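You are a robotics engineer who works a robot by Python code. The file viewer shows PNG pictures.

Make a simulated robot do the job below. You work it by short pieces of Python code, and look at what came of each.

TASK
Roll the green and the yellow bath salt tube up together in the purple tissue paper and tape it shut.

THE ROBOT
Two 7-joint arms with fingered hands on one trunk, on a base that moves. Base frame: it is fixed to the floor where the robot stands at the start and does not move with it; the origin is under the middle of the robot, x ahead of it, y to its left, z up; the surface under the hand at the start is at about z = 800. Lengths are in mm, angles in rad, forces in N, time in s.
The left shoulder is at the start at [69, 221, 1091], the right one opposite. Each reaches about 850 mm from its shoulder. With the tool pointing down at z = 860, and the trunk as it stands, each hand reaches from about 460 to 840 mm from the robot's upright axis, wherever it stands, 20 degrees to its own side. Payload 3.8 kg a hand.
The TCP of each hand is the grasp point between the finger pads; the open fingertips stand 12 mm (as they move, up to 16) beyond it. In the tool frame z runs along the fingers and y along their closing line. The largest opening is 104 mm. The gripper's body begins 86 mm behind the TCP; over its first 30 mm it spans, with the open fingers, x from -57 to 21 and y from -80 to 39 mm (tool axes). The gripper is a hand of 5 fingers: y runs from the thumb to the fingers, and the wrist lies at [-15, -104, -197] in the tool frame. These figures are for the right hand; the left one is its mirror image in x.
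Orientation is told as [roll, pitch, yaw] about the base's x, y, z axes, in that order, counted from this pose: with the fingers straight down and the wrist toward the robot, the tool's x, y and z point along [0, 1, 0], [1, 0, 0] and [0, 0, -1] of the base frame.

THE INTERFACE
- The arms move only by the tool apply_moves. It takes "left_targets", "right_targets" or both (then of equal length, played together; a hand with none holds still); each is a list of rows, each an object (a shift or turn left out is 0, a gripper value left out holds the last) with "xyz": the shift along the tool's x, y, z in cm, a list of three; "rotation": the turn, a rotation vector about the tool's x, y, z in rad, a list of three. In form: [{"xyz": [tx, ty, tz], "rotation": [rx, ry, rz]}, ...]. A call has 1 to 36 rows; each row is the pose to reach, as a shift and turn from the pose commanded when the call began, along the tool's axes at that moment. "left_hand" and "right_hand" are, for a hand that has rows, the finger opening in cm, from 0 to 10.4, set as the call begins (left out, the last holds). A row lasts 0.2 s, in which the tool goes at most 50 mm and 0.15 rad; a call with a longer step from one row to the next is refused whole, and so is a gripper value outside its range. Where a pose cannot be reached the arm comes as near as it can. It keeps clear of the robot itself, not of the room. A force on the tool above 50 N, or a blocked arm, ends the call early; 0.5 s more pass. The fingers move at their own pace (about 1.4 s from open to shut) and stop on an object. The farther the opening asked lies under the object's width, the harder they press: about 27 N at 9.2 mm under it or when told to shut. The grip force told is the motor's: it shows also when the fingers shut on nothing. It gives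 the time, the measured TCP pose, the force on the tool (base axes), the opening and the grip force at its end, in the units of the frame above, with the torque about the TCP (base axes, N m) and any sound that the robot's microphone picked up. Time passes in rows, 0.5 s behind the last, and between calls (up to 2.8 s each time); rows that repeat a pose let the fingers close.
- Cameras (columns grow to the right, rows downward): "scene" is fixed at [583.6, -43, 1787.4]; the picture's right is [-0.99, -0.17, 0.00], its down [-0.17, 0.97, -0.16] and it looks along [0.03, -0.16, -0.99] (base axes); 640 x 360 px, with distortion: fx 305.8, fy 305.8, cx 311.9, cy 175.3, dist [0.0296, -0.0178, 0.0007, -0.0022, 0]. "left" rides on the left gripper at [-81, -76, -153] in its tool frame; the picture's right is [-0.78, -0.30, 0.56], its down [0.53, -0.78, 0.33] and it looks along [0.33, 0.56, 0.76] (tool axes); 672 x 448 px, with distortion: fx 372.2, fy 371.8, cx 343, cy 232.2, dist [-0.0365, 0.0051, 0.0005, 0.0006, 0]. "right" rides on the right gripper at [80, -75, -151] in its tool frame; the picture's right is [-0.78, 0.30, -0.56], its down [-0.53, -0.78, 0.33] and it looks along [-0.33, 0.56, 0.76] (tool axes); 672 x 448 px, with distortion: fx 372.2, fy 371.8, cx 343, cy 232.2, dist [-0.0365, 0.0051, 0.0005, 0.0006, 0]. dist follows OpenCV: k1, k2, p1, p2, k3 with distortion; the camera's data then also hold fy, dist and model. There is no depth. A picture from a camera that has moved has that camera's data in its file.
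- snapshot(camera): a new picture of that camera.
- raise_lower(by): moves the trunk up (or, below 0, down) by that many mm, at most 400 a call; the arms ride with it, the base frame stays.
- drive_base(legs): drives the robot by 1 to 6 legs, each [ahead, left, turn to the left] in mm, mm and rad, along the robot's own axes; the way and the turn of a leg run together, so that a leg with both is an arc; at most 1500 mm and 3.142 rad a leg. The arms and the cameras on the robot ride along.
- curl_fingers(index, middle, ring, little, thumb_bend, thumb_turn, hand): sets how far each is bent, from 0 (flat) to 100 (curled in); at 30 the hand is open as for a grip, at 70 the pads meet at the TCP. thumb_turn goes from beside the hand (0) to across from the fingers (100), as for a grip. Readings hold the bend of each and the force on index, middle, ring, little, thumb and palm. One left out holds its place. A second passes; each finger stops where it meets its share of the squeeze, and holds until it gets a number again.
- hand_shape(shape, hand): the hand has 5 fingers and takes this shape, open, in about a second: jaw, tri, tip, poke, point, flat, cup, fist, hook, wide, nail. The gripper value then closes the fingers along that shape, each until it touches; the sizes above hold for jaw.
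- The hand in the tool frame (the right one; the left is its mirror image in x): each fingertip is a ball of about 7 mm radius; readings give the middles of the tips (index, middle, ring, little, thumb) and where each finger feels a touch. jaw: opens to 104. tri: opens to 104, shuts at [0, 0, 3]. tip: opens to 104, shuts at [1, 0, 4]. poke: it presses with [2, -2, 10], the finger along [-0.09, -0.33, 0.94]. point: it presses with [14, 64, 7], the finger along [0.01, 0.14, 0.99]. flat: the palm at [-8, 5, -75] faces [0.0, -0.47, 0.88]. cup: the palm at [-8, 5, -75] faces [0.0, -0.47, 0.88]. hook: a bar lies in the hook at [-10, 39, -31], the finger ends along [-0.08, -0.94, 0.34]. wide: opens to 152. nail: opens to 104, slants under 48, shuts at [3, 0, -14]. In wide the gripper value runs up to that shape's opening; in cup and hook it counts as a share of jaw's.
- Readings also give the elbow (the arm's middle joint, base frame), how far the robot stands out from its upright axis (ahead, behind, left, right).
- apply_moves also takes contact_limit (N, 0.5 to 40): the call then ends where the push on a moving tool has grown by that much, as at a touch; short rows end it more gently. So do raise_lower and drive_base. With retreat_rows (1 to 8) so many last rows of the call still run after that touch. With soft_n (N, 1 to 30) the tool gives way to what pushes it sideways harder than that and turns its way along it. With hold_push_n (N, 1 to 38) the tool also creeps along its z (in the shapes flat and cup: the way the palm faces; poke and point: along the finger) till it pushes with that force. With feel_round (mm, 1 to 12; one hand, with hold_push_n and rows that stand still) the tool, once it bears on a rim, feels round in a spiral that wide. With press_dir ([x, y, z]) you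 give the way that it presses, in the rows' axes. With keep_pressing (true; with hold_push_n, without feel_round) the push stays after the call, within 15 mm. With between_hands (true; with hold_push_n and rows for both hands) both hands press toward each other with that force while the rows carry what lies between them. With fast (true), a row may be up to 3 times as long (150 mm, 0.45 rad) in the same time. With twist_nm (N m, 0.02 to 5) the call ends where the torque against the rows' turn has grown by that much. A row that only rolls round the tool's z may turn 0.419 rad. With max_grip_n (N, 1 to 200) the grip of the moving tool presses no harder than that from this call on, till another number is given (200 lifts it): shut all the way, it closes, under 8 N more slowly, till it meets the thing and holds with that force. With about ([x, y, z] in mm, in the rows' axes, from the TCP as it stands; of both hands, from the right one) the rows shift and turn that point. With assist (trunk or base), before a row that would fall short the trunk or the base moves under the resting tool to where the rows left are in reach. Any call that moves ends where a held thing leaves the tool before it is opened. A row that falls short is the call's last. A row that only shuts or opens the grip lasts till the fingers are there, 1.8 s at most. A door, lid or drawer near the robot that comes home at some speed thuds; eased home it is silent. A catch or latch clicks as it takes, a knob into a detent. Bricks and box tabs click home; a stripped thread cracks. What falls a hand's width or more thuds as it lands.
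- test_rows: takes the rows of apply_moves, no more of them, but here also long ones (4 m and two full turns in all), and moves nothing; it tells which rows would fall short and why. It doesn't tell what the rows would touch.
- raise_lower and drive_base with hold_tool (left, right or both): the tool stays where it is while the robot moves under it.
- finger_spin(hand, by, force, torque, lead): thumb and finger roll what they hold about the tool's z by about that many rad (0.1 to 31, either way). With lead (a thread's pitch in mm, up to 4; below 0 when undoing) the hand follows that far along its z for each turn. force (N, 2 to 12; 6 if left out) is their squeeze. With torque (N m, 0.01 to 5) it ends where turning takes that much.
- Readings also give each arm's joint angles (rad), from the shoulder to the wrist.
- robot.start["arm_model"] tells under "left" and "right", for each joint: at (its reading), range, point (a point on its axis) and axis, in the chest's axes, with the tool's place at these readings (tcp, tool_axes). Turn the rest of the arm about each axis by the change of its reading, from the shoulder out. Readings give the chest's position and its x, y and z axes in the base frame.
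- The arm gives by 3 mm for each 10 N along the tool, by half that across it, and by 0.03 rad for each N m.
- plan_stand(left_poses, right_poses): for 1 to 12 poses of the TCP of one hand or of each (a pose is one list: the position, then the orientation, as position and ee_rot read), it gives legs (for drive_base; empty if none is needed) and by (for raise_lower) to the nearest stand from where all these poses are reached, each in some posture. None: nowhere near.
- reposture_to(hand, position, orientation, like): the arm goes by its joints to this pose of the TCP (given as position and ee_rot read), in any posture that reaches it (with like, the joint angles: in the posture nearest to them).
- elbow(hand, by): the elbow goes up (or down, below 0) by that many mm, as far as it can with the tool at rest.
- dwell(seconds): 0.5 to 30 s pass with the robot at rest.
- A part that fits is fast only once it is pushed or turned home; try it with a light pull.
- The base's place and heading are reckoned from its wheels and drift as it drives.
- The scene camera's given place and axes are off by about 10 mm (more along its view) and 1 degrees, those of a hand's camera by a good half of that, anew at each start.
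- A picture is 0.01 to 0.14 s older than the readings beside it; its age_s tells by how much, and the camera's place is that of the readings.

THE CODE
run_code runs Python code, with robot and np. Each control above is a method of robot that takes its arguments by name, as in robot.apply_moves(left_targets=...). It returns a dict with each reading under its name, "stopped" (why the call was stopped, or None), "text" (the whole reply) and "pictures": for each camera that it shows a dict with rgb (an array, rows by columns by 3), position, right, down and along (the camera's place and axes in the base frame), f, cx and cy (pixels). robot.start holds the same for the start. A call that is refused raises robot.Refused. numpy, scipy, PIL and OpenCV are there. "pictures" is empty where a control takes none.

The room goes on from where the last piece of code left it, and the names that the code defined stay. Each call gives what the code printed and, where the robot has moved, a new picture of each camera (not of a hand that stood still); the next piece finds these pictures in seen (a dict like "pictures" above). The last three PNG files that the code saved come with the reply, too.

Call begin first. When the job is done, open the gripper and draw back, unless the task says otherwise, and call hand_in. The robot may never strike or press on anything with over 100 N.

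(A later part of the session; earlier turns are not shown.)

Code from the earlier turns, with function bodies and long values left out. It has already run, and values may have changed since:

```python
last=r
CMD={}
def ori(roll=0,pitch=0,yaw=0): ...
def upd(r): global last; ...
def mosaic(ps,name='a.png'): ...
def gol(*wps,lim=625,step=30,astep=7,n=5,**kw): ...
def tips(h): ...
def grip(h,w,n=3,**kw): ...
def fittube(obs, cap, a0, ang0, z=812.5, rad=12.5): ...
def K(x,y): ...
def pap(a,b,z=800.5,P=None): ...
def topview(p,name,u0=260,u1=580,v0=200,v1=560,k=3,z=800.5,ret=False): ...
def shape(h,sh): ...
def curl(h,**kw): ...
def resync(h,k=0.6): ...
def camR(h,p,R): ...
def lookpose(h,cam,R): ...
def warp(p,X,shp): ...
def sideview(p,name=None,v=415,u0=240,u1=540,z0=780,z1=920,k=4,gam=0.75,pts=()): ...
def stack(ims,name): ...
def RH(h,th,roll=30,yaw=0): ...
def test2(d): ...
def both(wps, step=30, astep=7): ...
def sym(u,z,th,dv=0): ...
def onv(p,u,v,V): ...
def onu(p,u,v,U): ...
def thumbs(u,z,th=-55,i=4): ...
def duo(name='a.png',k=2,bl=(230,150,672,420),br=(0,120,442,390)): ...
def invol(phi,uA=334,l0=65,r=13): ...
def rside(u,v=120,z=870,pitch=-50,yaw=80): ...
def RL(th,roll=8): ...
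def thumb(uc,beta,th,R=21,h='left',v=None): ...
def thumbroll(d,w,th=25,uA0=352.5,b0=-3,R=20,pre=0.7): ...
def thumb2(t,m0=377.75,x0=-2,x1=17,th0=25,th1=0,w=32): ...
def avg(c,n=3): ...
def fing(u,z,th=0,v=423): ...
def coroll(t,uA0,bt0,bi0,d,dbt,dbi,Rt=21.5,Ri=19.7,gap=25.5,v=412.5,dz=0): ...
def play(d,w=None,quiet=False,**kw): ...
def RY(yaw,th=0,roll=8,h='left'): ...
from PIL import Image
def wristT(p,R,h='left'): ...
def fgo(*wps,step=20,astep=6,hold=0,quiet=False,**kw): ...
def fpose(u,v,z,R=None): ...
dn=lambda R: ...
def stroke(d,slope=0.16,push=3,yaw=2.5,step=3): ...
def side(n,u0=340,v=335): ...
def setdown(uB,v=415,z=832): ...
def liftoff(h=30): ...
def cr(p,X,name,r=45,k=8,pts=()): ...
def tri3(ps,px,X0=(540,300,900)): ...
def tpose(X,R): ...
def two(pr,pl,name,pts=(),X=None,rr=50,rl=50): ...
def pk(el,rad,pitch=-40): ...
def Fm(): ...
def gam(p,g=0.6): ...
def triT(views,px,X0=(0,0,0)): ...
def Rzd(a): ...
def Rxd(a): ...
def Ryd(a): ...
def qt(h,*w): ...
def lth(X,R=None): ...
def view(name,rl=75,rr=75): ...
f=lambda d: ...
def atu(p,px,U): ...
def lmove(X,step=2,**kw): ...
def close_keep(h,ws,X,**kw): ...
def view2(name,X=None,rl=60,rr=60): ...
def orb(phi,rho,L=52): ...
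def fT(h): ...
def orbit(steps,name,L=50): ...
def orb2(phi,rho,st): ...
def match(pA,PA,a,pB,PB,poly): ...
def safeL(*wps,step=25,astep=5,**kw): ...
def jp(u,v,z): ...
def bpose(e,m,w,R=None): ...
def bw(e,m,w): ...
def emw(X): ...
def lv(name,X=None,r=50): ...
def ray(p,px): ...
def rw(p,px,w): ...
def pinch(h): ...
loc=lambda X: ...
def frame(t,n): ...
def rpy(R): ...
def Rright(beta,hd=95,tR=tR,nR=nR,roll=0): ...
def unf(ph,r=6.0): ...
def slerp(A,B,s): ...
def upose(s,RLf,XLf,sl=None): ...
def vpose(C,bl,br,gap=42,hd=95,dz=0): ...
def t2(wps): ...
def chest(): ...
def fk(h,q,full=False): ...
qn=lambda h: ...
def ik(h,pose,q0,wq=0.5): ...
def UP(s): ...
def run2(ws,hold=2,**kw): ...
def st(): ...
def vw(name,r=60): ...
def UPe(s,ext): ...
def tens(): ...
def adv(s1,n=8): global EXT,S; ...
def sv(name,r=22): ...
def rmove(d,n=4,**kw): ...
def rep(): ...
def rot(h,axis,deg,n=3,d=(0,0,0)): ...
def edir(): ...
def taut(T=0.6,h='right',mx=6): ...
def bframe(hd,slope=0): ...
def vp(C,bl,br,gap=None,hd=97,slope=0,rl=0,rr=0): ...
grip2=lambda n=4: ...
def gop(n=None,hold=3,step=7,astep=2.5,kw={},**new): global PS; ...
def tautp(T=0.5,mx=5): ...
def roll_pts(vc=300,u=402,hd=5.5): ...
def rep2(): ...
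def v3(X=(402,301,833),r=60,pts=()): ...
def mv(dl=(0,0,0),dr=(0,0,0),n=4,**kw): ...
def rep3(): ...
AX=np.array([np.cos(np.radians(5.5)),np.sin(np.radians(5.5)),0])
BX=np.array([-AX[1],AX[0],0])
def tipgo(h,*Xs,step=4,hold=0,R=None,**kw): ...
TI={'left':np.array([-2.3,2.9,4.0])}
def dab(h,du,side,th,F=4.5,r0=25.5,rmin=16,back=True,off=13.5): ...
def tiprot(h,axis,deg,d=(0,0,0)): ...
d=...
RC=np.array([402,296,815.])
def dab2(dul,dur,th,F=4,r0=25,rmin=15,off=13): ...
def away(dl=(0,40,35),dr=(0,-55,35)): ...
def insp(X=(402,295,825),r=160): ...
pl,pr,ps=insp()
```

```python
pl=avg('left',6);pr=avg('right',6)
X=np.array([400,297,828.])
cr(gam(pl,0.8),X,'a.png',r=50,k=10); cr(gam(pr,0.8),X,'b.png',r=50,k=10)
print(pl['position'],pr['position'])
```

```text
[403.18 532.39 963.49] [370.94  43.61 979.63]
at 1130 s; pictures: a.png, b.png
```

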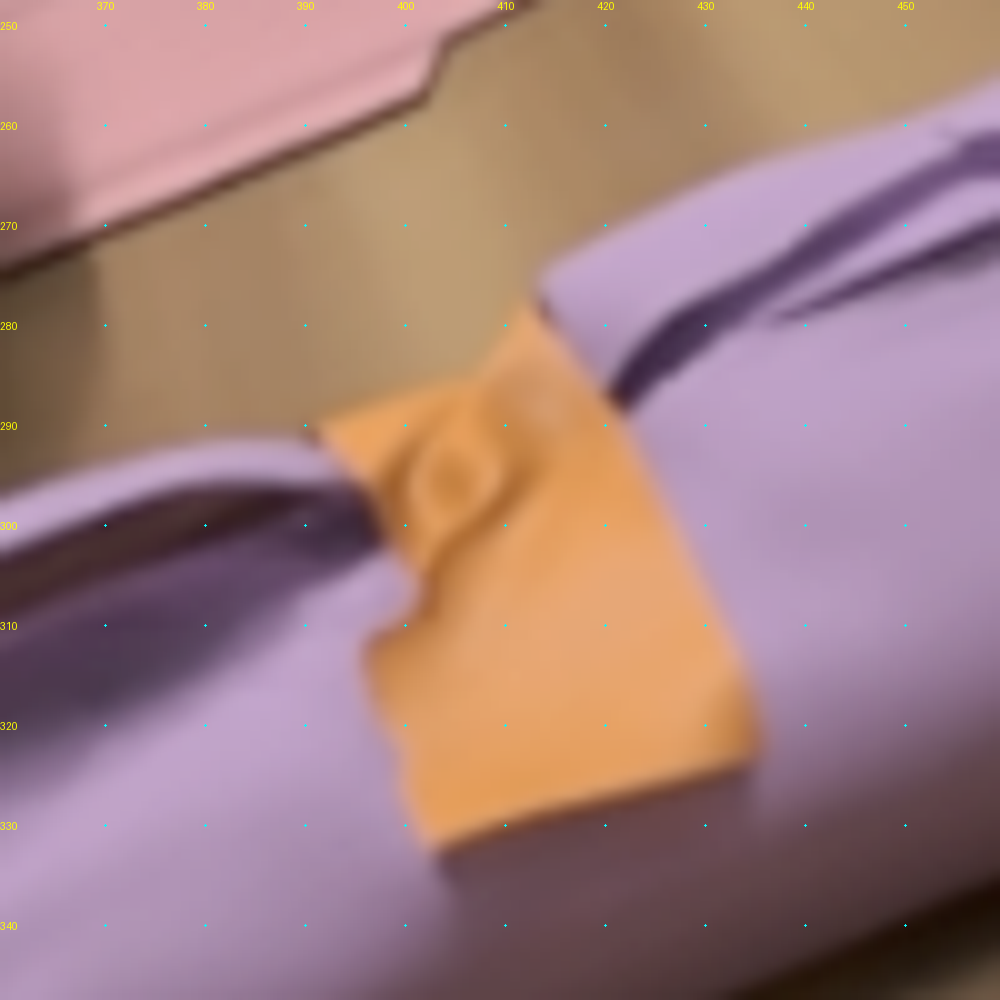

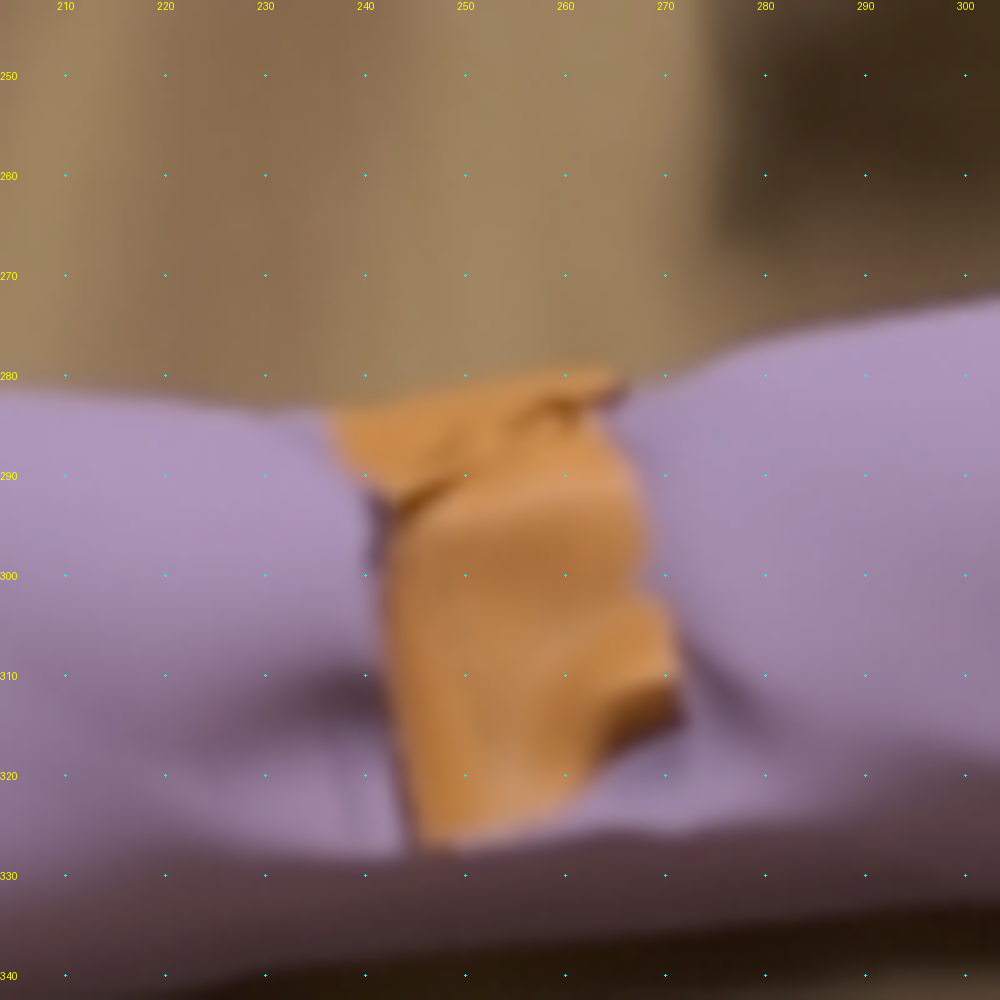

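```python
CH=chest()
Rv=ori(0,-52,-12); camT=np.array([292,345,872.]); pv=camT-Rv@np.array([-81,-76,-153.]); print(pv, pv+Rv@[15,-104,-197])
w1=(np.array([450,400,900.]),slerp(CMD['left'][1],Rv,0.5)); w2=(pv+[0,10,45],Rv); w3=(pv,Rv)
q=qn('left')
for w in (w1,w2,w3):
    q,e=ik('left',w,q); print(q,e,fk('left',q,True)[2][3].round())
print(qt('left',w1,w2,w3))
```

```text
[472.54 389.43 837.69] [261.18 449.7  877.02]
[ 0.31  0.67  0.16  1.81  1.86 -1.08 -0.95] 0.015476518977582088 [ 38. 584. 867.]
[-0.01  0.29  0.11  2.22  0.55 -0.46 -0.19] 0.011572355104126365 [-48. 486. 810.]
[-0.06  0.28  0.05  2.13  0.57 -0.32 -0.26] 0.0008597709595104153 [-60. 482. 810.]
every row is in reach
at 1130 s; pictures: scene
```

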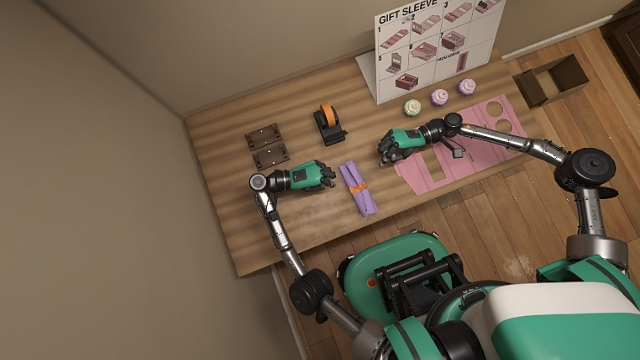

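```python
Rv=ori(0,-57,-26); camT=np.array([298,360,872.]); pv=camT-Rv@np.array([-81,-76,-153.]); print(pv, pv+Rv@[15,-104,-197])
w1=(np.array([465,365,895.]),slerp(CMD['left'][1],Rv,0.5)); w2=(pv+[0,5,30],Rv); w3=(pv,Rv)
safeL(w1,w2,w3); print(fT('left'),last['stands out'])
pl=avg('left',5); cr(gam(pl,0.75),(400,308,828),'a.png',r=100,k=5);
```

```text
[486.04 358.41 852.41] [293.21 469.15 872.48]
Traceback (most recent call last):
  File "code225", line 3, in <module>
    safeL(w1,w2,w3); print(fT('left'),last['stands out'])
    ~~~~~^^^^^^^^^^
  File "code163", line 4, in safeL
    return gol(*wps,lim=600,step=step,astep=astep,n=3,**kw)
  File "code23", line 20, in gol
    q,e,pts=ikT('left',p,R,q)
            ~~~^^^^^^^^^^^^^^
  File "code7", line 10, in ikT
    q,e=ik(h,C.T@(np.array(p)-c),C.T@R,q0,w)
        ~~^^^^^^^^^^^^^^^^^^^^^^^^^^^^^^^^^^
TypeError: ik() takes from 3 to 4 positional arguments but 5 were given
at 1130 s; pictures: scene
```

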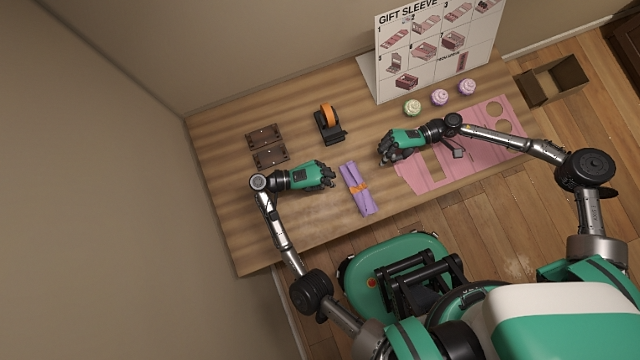

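```python
def ikT(h,p,R,q0,w=None):
    global CH
    CH=chest(); q,e=ik(h,(np.array(p,float),R),np.array(q0,float)); return q,e,fk(h,q,True)[2]
safeL(w1,w2,w3); print(fT('left'),last['stands out'])
pl=avg('left',5); cr(gam(pl,0.75),(400,308,828),'a.png',r=100,k=5);
```

```text
t 1135.4 stopped: None | base [103.9, 169.6, -1.043] chest [122.6, 142.2, 1096.7]
  left T [485.91 360.18 852.1 ] rpy [ -0.34 -57.01 -25.68] F [-0.24 -0.21 -0.3 ] w 0.0 gf 0.1 ff [0.1, 0.0, 0.1, 0.0, 0.1, 0.0] elb [-25.33 550.24 836.4 ] q [0.054, 0.543, -0.059, 2.0, 1.518, -0.202, -0.96]
[-0.1  0.2  0. ] [618.0, 362.0, 442.0, 449.0]
at 1135 s; pictures: scene, left, a.png
```

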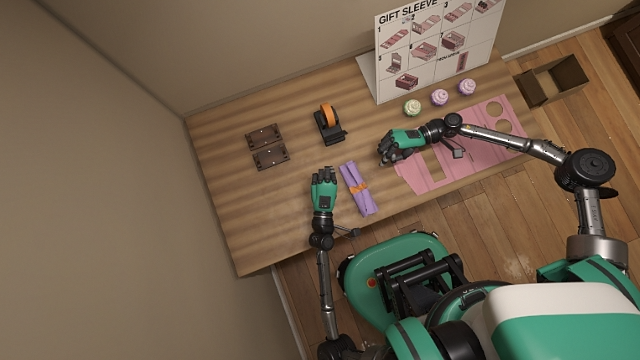

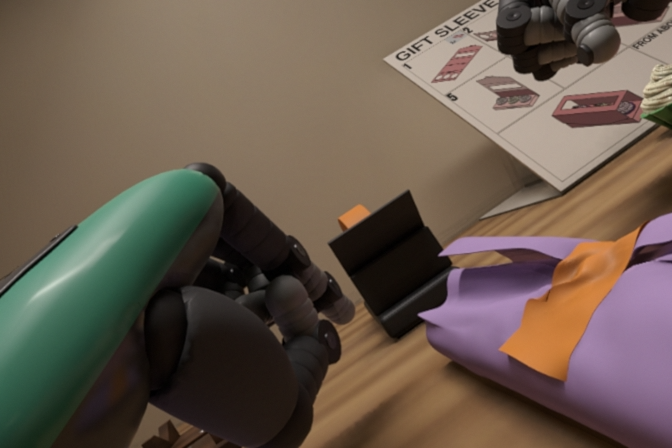

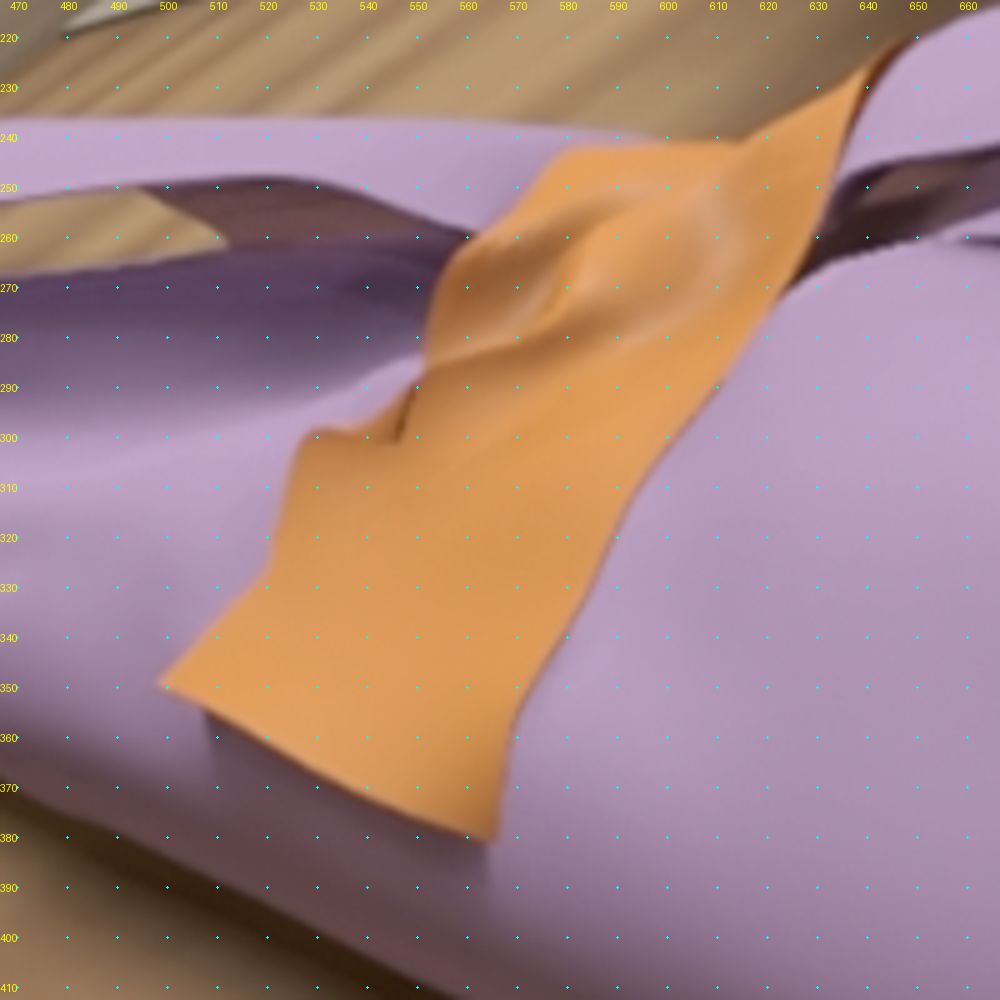

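```python
plA=pl
RLp=ori(0,-42,-88)
w1=(np.array([470,365,900.]),slerp(CMD['left'][1],RLp,0.4)); w2=(RC+[0,30,50]-RLp@TI['left'],RLp)
safeL((CMD['left'][0]+[0,5,30],CMD['left'][1]),w1,w2)
for du,off in ((-2,12),(-8.5,12),(4.5,12)):
    dab('left',du,1,0,F=7,r0=23,off=off,rmin=14.5)
away((0,30,25),(0,0,0))
pl=avg('left',4); cr(gam(pl,0.8),(400,305,828),'a.png',r=50,k=10);
```

```text
t 1141.4 stopped: None | base [103.9, 169.6, -1.043] chest [122.2, 141.7, 1097.4]
  left T [405.91 332.07 864.6 ] rpy [  0.11 -41.94 -87.91] F [-0.27  1.1  -0.4 ] w 0.0 gf 0.0 ff [0.0, 0.1, 0.0, 0.0, 0.0, 0.0] elb [ 91.57 584.41 885.7 ] q [0.562, 0.719, -0.206, 1.599, 2.094, -1.398, -1.295]
dab -2 1 0 r 15.4 meas r 17.1 F 6.6 [0.4 0.6 6.6] other [-0.1  0.2  0.1]
dab -8.5 1 0 r 15.6 meas r 17.2 F 6.8 [0.5 0.3 6.8] other [-0.   0.   0.4]
dab 4.5 1 0 r 16.0 meas r 17.2 F 8.1 [-0.2  0.1  8.1] other [ 0.1  0.1 -0.3]
at 1165 s; pictures: scene, left, a.png
```

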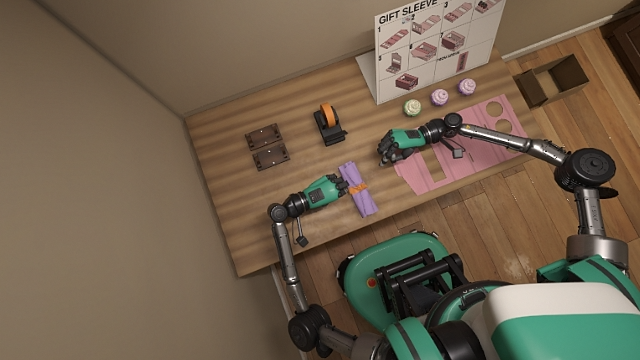

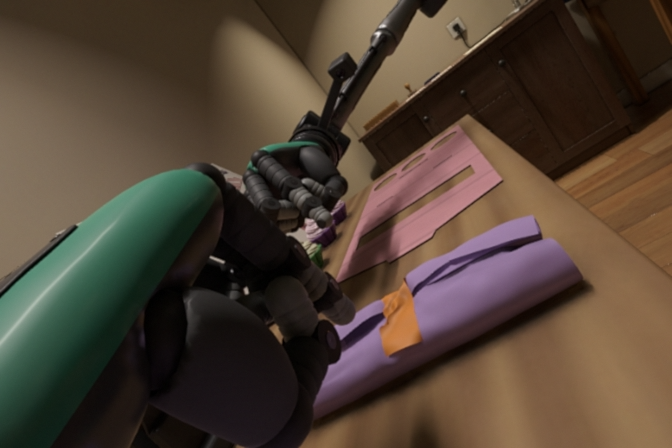

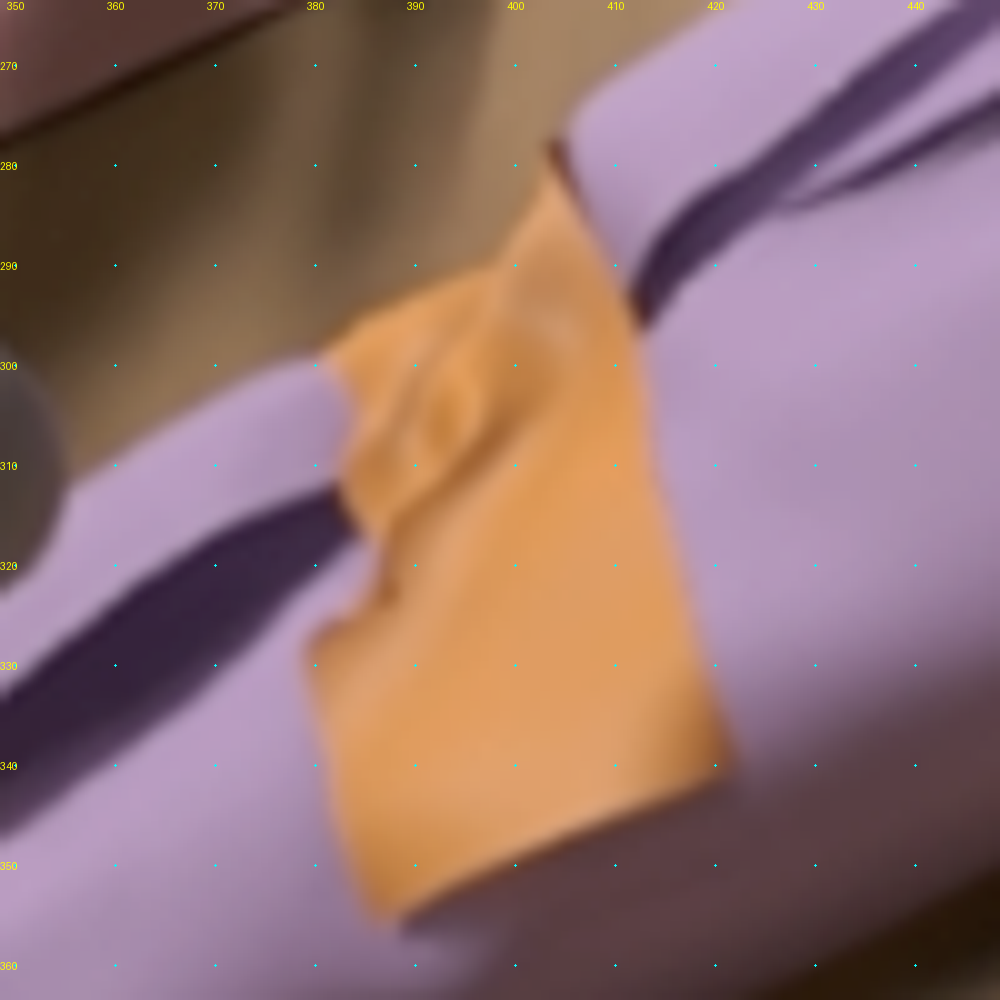

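```python
def dab2(dul,dur,thl,thr,F=3.5,r0=26,rmin=15,off=13,dw=5):
    N={};Cc={};r={}
    for h,sd,du,th in (('left',1,dul,thl),('right',-1,dur,thr)):
        N[h]=BX*sd*np.sin(np.radians(th))+np.array([0,0,np.cos(np.radians(th))]); Cc[h]=RC+AX*du+BX*sd*off; r[h]=r0
    P=lambda h,rr:(Cc[h]+N[h]*rr-CMD[h][1]@TI[h],CMD[h][1])
    d=both([{h:P(h,r0+6) for h in N},{h:P(h,r0) for h in N}],step=5); play(d,quiet=True)
    for i in range(18):
        f={h:fT(h)@N[h] if i else 0 for h in N}
        if i and all(f[h]>F-0.5 or r[h]<=rmin for h in N): break
        touch=[h for h in N if f[h]>1.0]
        for h in N:
            if len(touch)==1 and h in touch and r['left' if h=='right' else 'right']>rmin: continue
            if f[h]<F-0.5: r[h]=max(rmin,r[h]-(1.2 if not touch else 0.6))
        play({h:[P(h,r[h])]*3 for h in N},quiet=True)
    play({h:[P(h,r[h])]*dw for h in N},quiet=True)
    print('dab2',dul,dur,thl,thr,{h:(round(float(r[h]),1),round(float((tips(h)[0]-Cc[h])@N[h]),1),fT(h)) for h in N})
    play(both([{h:P(h,r0+6) for h in N}],step=3),quiet=True)
tipgo('right',RC+[0,-50,22],step=8)
dab2(-2,-2,50,70)
away((35,35,45),(35,-45,55)); pl,pr,ps=insp(r=120)
```

```text
dab2 -2 -2 50 70 {'left': (19.4, 23.1, array([-1.2,  3.4,  2.7])), 'right': (18.8, 17.8, array([ 0.2, -3.3,  1.8]))}
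at 1180 s; pictures: scene, right, left, a.png, b.png, c.png
```

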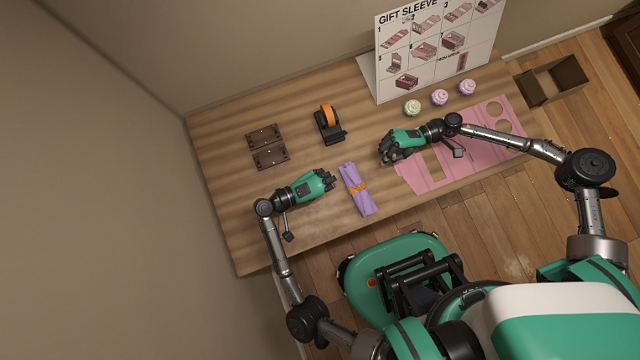

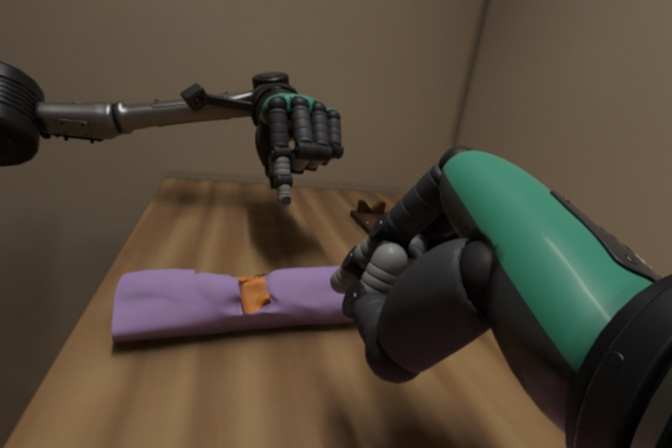

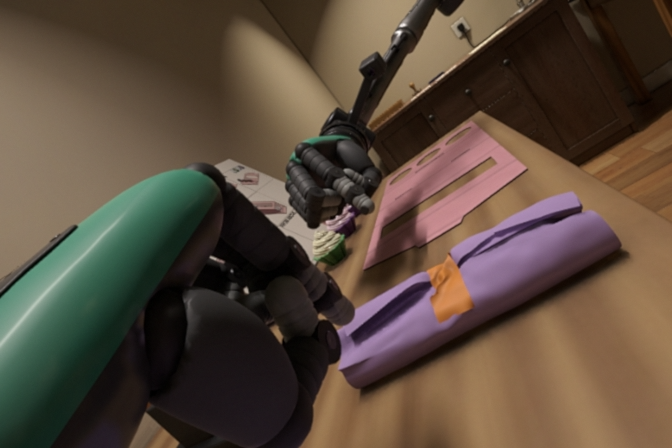

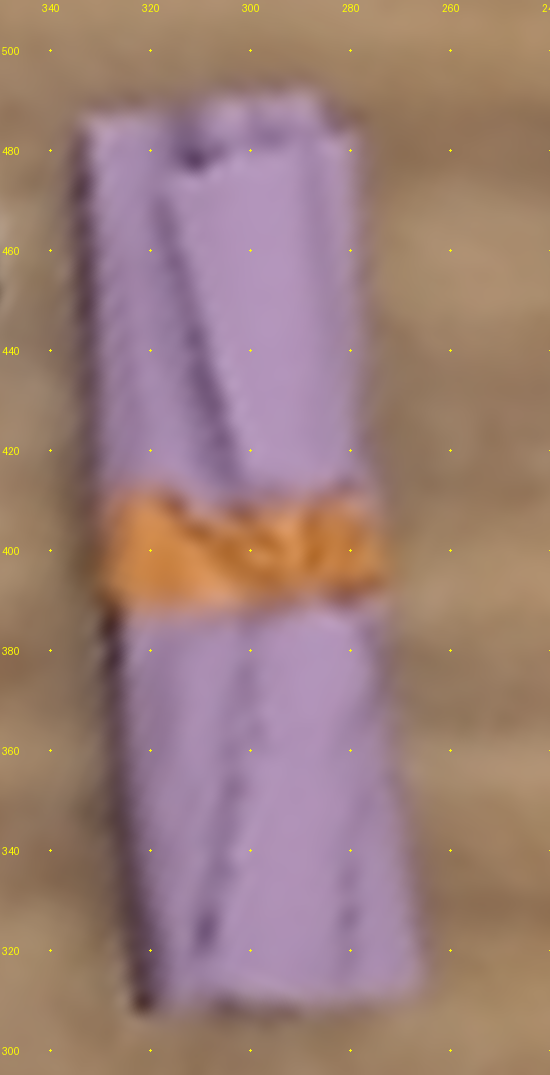

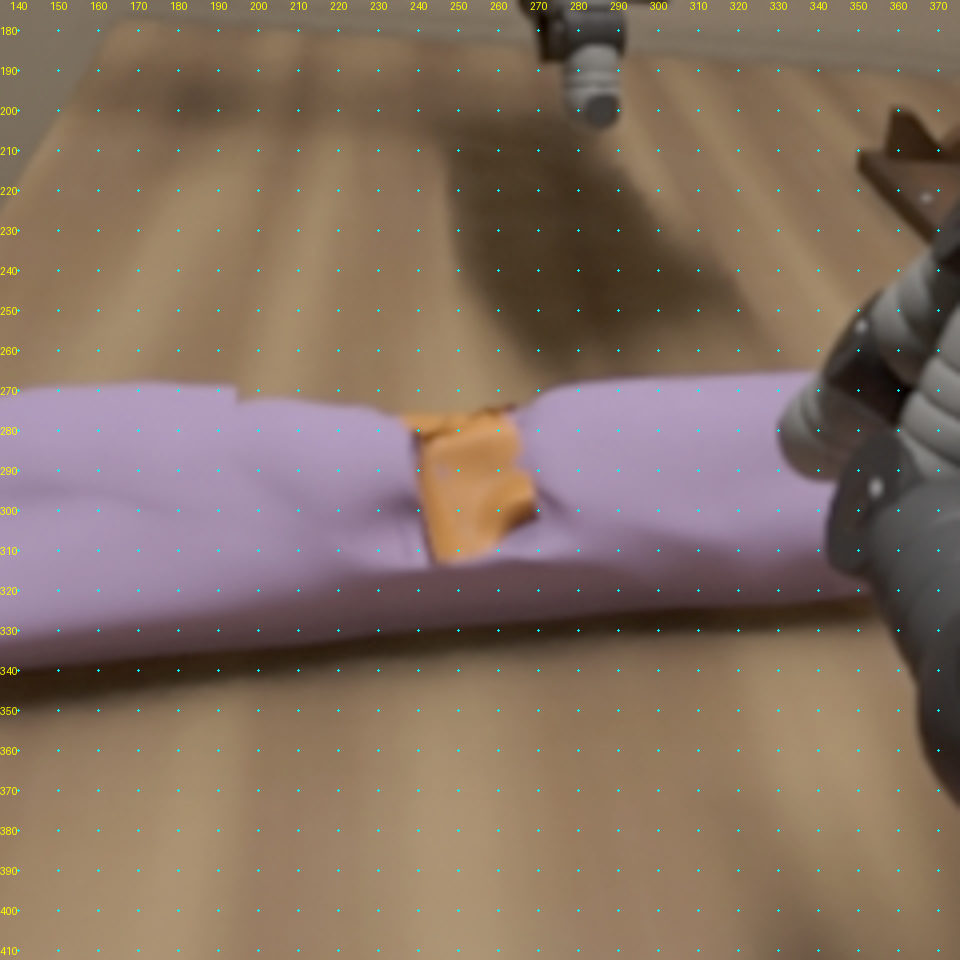

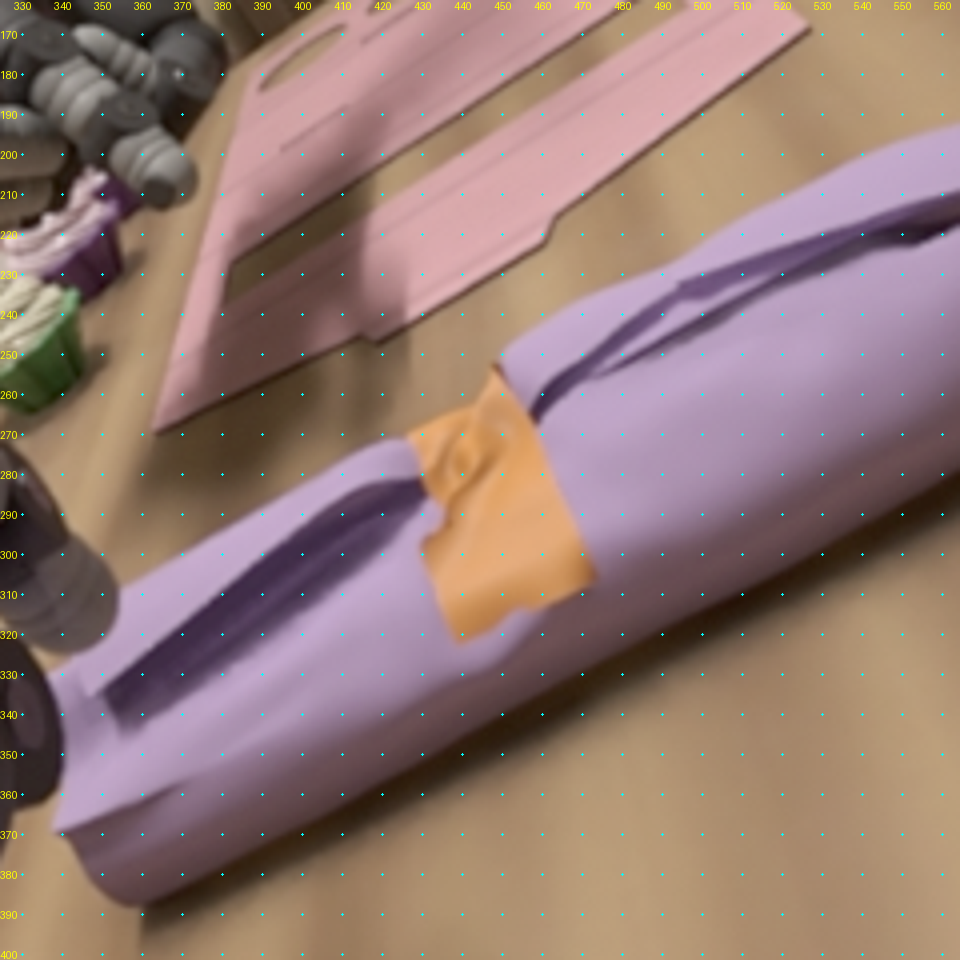

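```python
RC=np.array([402,300.5,815.])
tipgo('right',RC+[0,-10,45],step=8)
for du,off in ((-2,6),(-8,0),(4,0),(-2,-4)):
    dab('right',du,-1,0,F=4,r0=23,off=off,rmin=12)
away((0,0,0),(35,-65,45)); pl,pr,ps=insp(r=120)
```

```text
dab -2 -1 0 r 18.0 meas r 19.5 F 3.0 [ 0.4 -0.2  3. ] other [ 0.1 -0.  -0. ]
dab -8 -1 0 r 15.9 meas r 16.4 F 6.6 [ 1.9 -0.3  6.6] other [-0.  0.  0.]
dab 4 -1 0 r 15.4 meas r 16.9 F 6.6 [ 1.7 -0.4  6.6] other [ 0.1  0.4 -0.3]
dab -2 -1 0 r 16.2 meas r 18.4 F 3.7 [0.6 0.7 3.7] other [-0.   0.2 -0.1]
at 1218 s; pictures: scene, right, a.png, b.png, c.png
```

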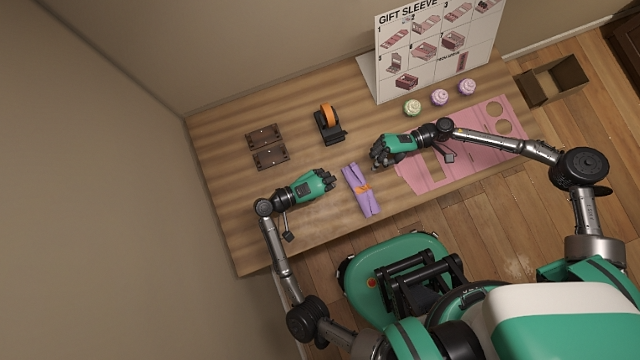

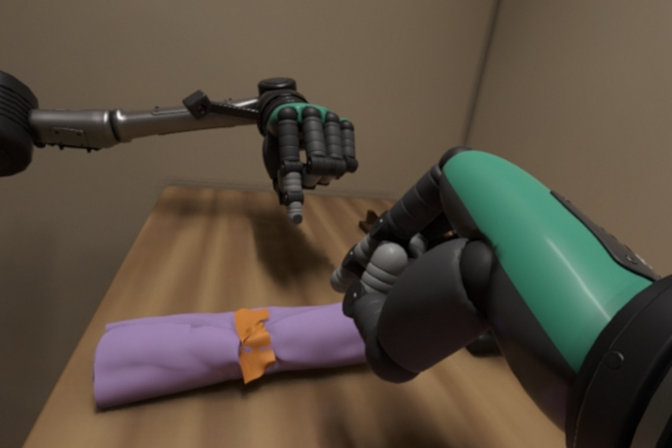

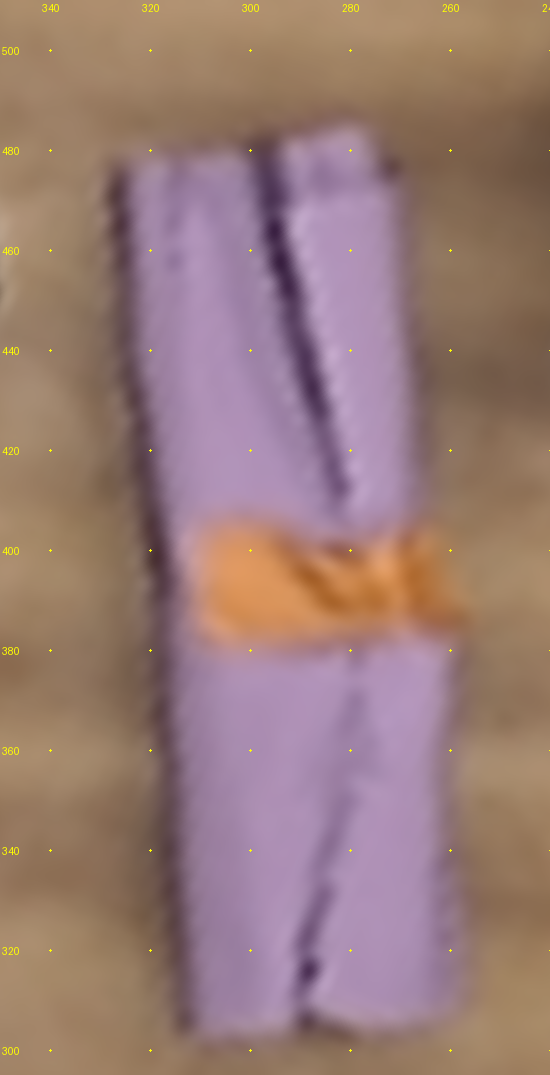

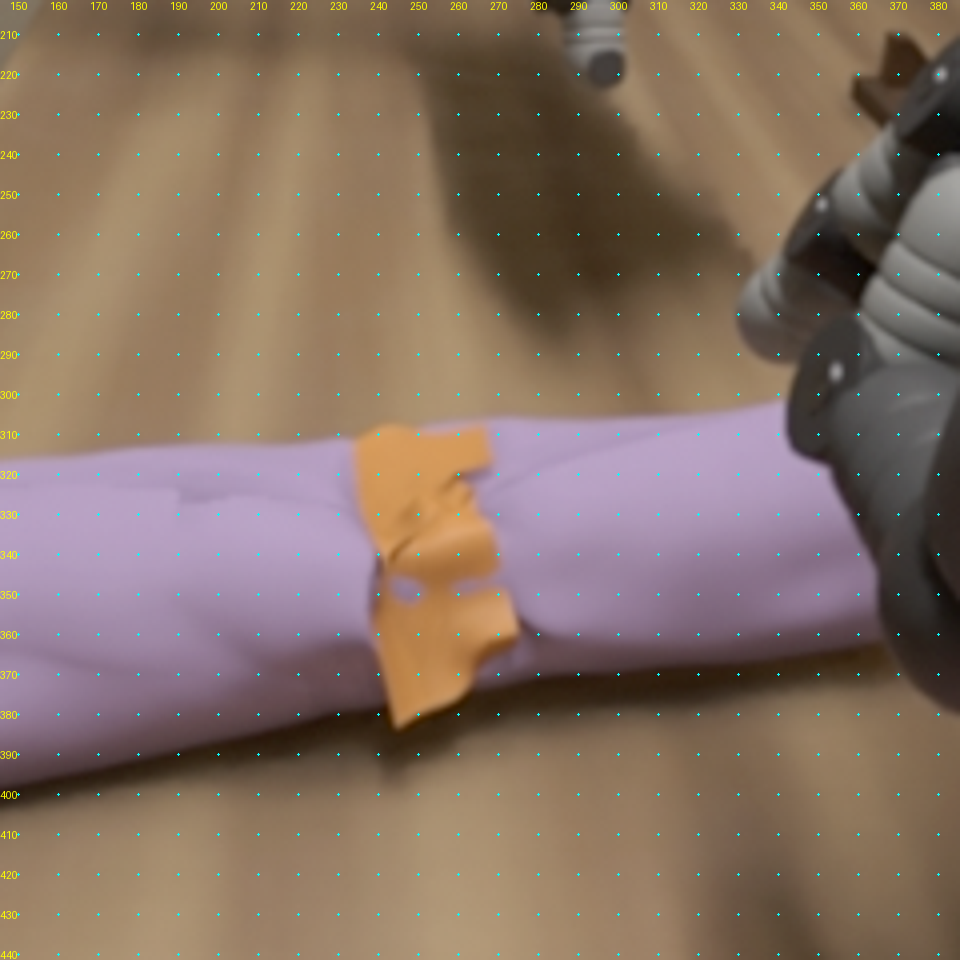

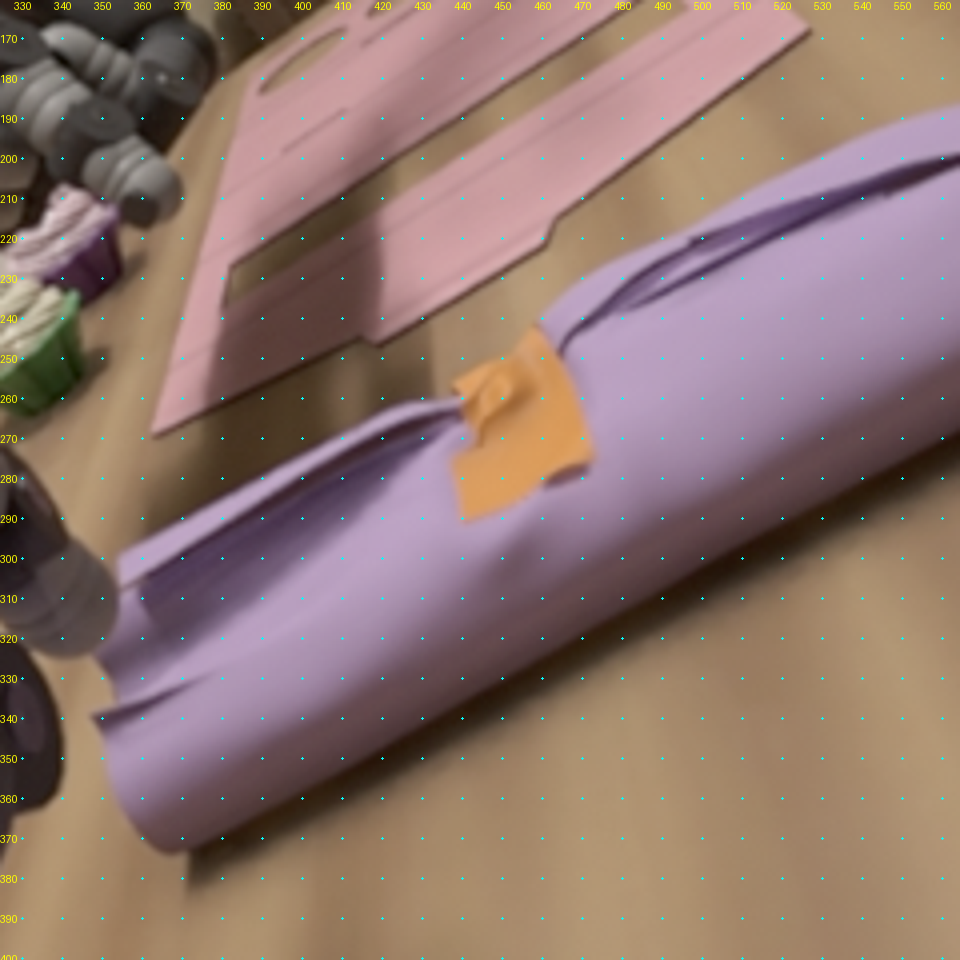

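```python
pl0,pr0=avg('left',4),avg('right',4)
r=upd(robot.dwell(seconds=15))
pl1,pr1=avg('left',4),avg('right',4)
def diff(a,b):
    d=np.abs(a['rgb'].astype(float)/a['rgb'].mean()-b['rgb'].astype(float)/b['rgb'].mean()).mean(2); return np.clip(d*900,0,255).astype('u1')
Image.fromarray(np.hstack([diff(pl0,pl1),diff(pr0,pr1)])).save('a.png')
cr(gam(pr1,0.8),(395,270,820),'b.png',r=50,k=10); cr(gam(pl1,0.8),(395,290,828),'c.png',r=50,k=10);
```

```text
at 1233 s; pictures: scene, a.png, b.png, c.png
```

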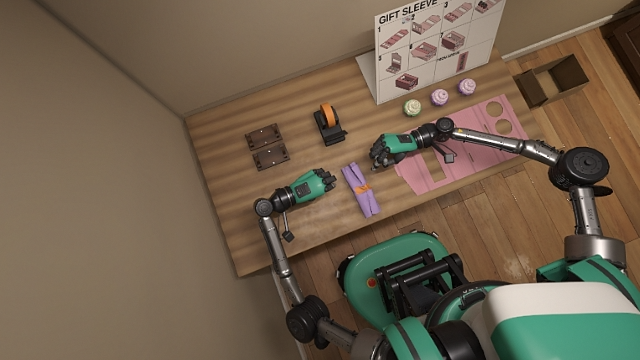

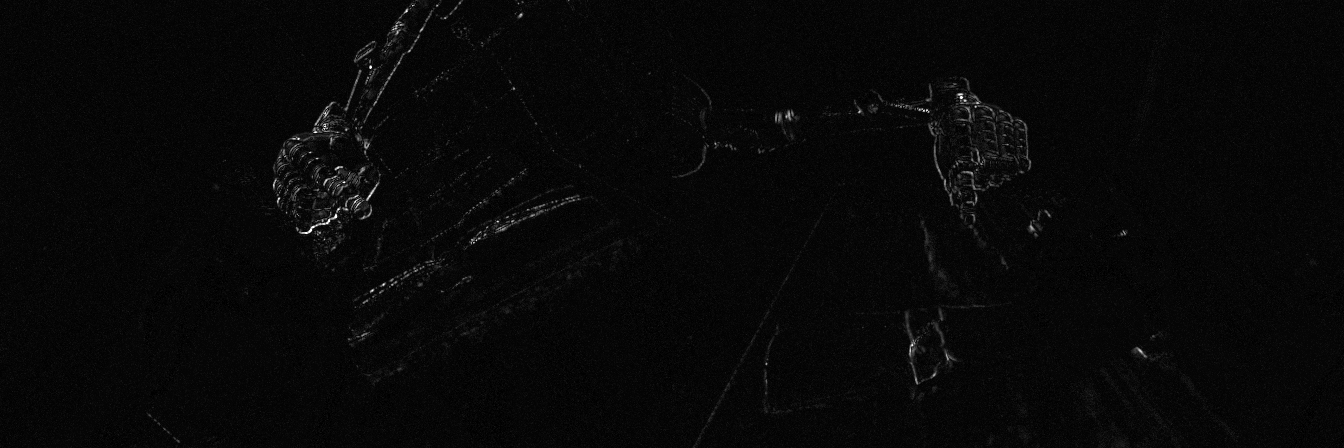

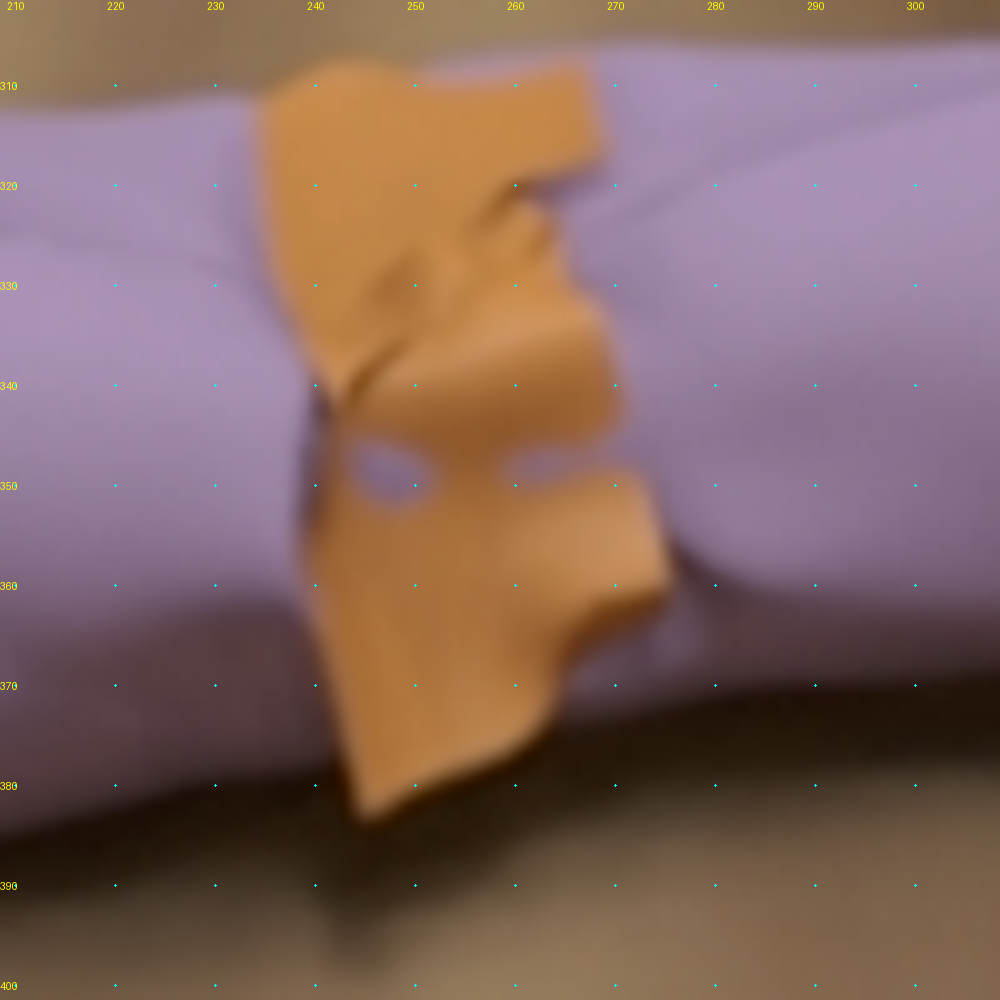

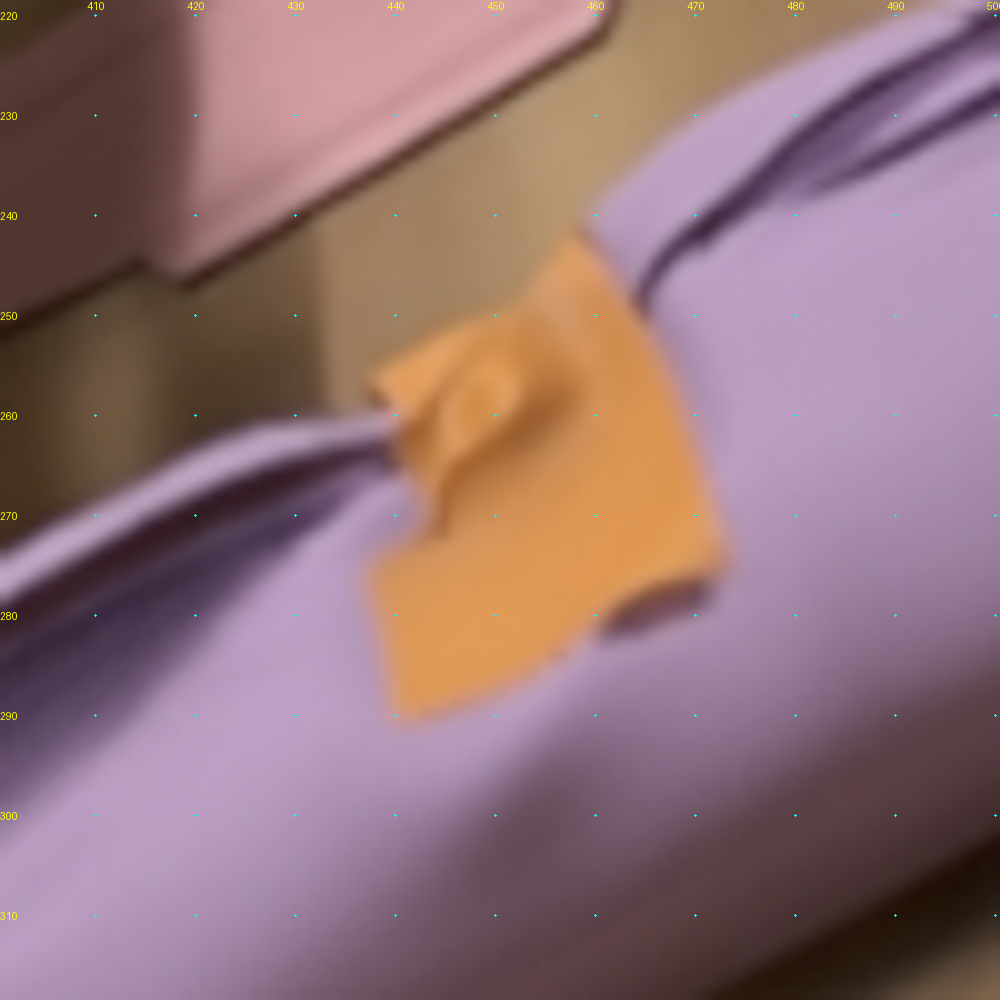

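```python
X=np.array([393,296,840.]); tipgo('left',X+[0,8,18],X,step=7)
z=837.0
while z>828:
    tipgo('left',(393,296,z),hold=2)
    if fT('left')[2]>2.0: break
    z-=0.8
print(z,fT('left'),tips('left')[0])
for v in np.arange(298,312.1,2):
    f=fT('left')[2]; z+=np.clip((f-2.5)*0.3,-0.6,0.8)
    tipgo('left',(393-(v-296)*0.09,v,z),step=1,hold=1); print(v,round(z,1),fT('left'),tips('left')[0].round(1))
tipgo('left',(392,312,z+8),step=2); away((40,50,45),(0,0,0)); pl,pr,ps=insp(r=120)
```

```text
833.0000000000002 [-0.6  0.1  3.4] [395.15 300.45 832.61]
298.0 833.3 [-0.6  0.1  3.4] [394.1 302.7 832.8]
300.0 833.5 [-0.6  0.1  3.4] [393.3 303.6 834.7]
302.0 833.8 [-0.6  0.1  3.4] [393.8 304.6 833.2]
304.0 834.1 [-0.6  0.1  3.4] [393.  308.4 833.8]
306.0 834.4 [-0.6  0.1  3.4] [393.4 310.  834. ]
308.0 834.6 [-0.6  0.1  3.4] [392.8 313.6 833.4]
310.0 834.9 [-0.6  0.1  3.4] [394.3 313.2 833.6]
312.0 835.2 [-0.6  0.1  3.4] [393.3 313.4 834.2]
at 1253 s; pictures: scene, left, a.png, b.png, c.png
```

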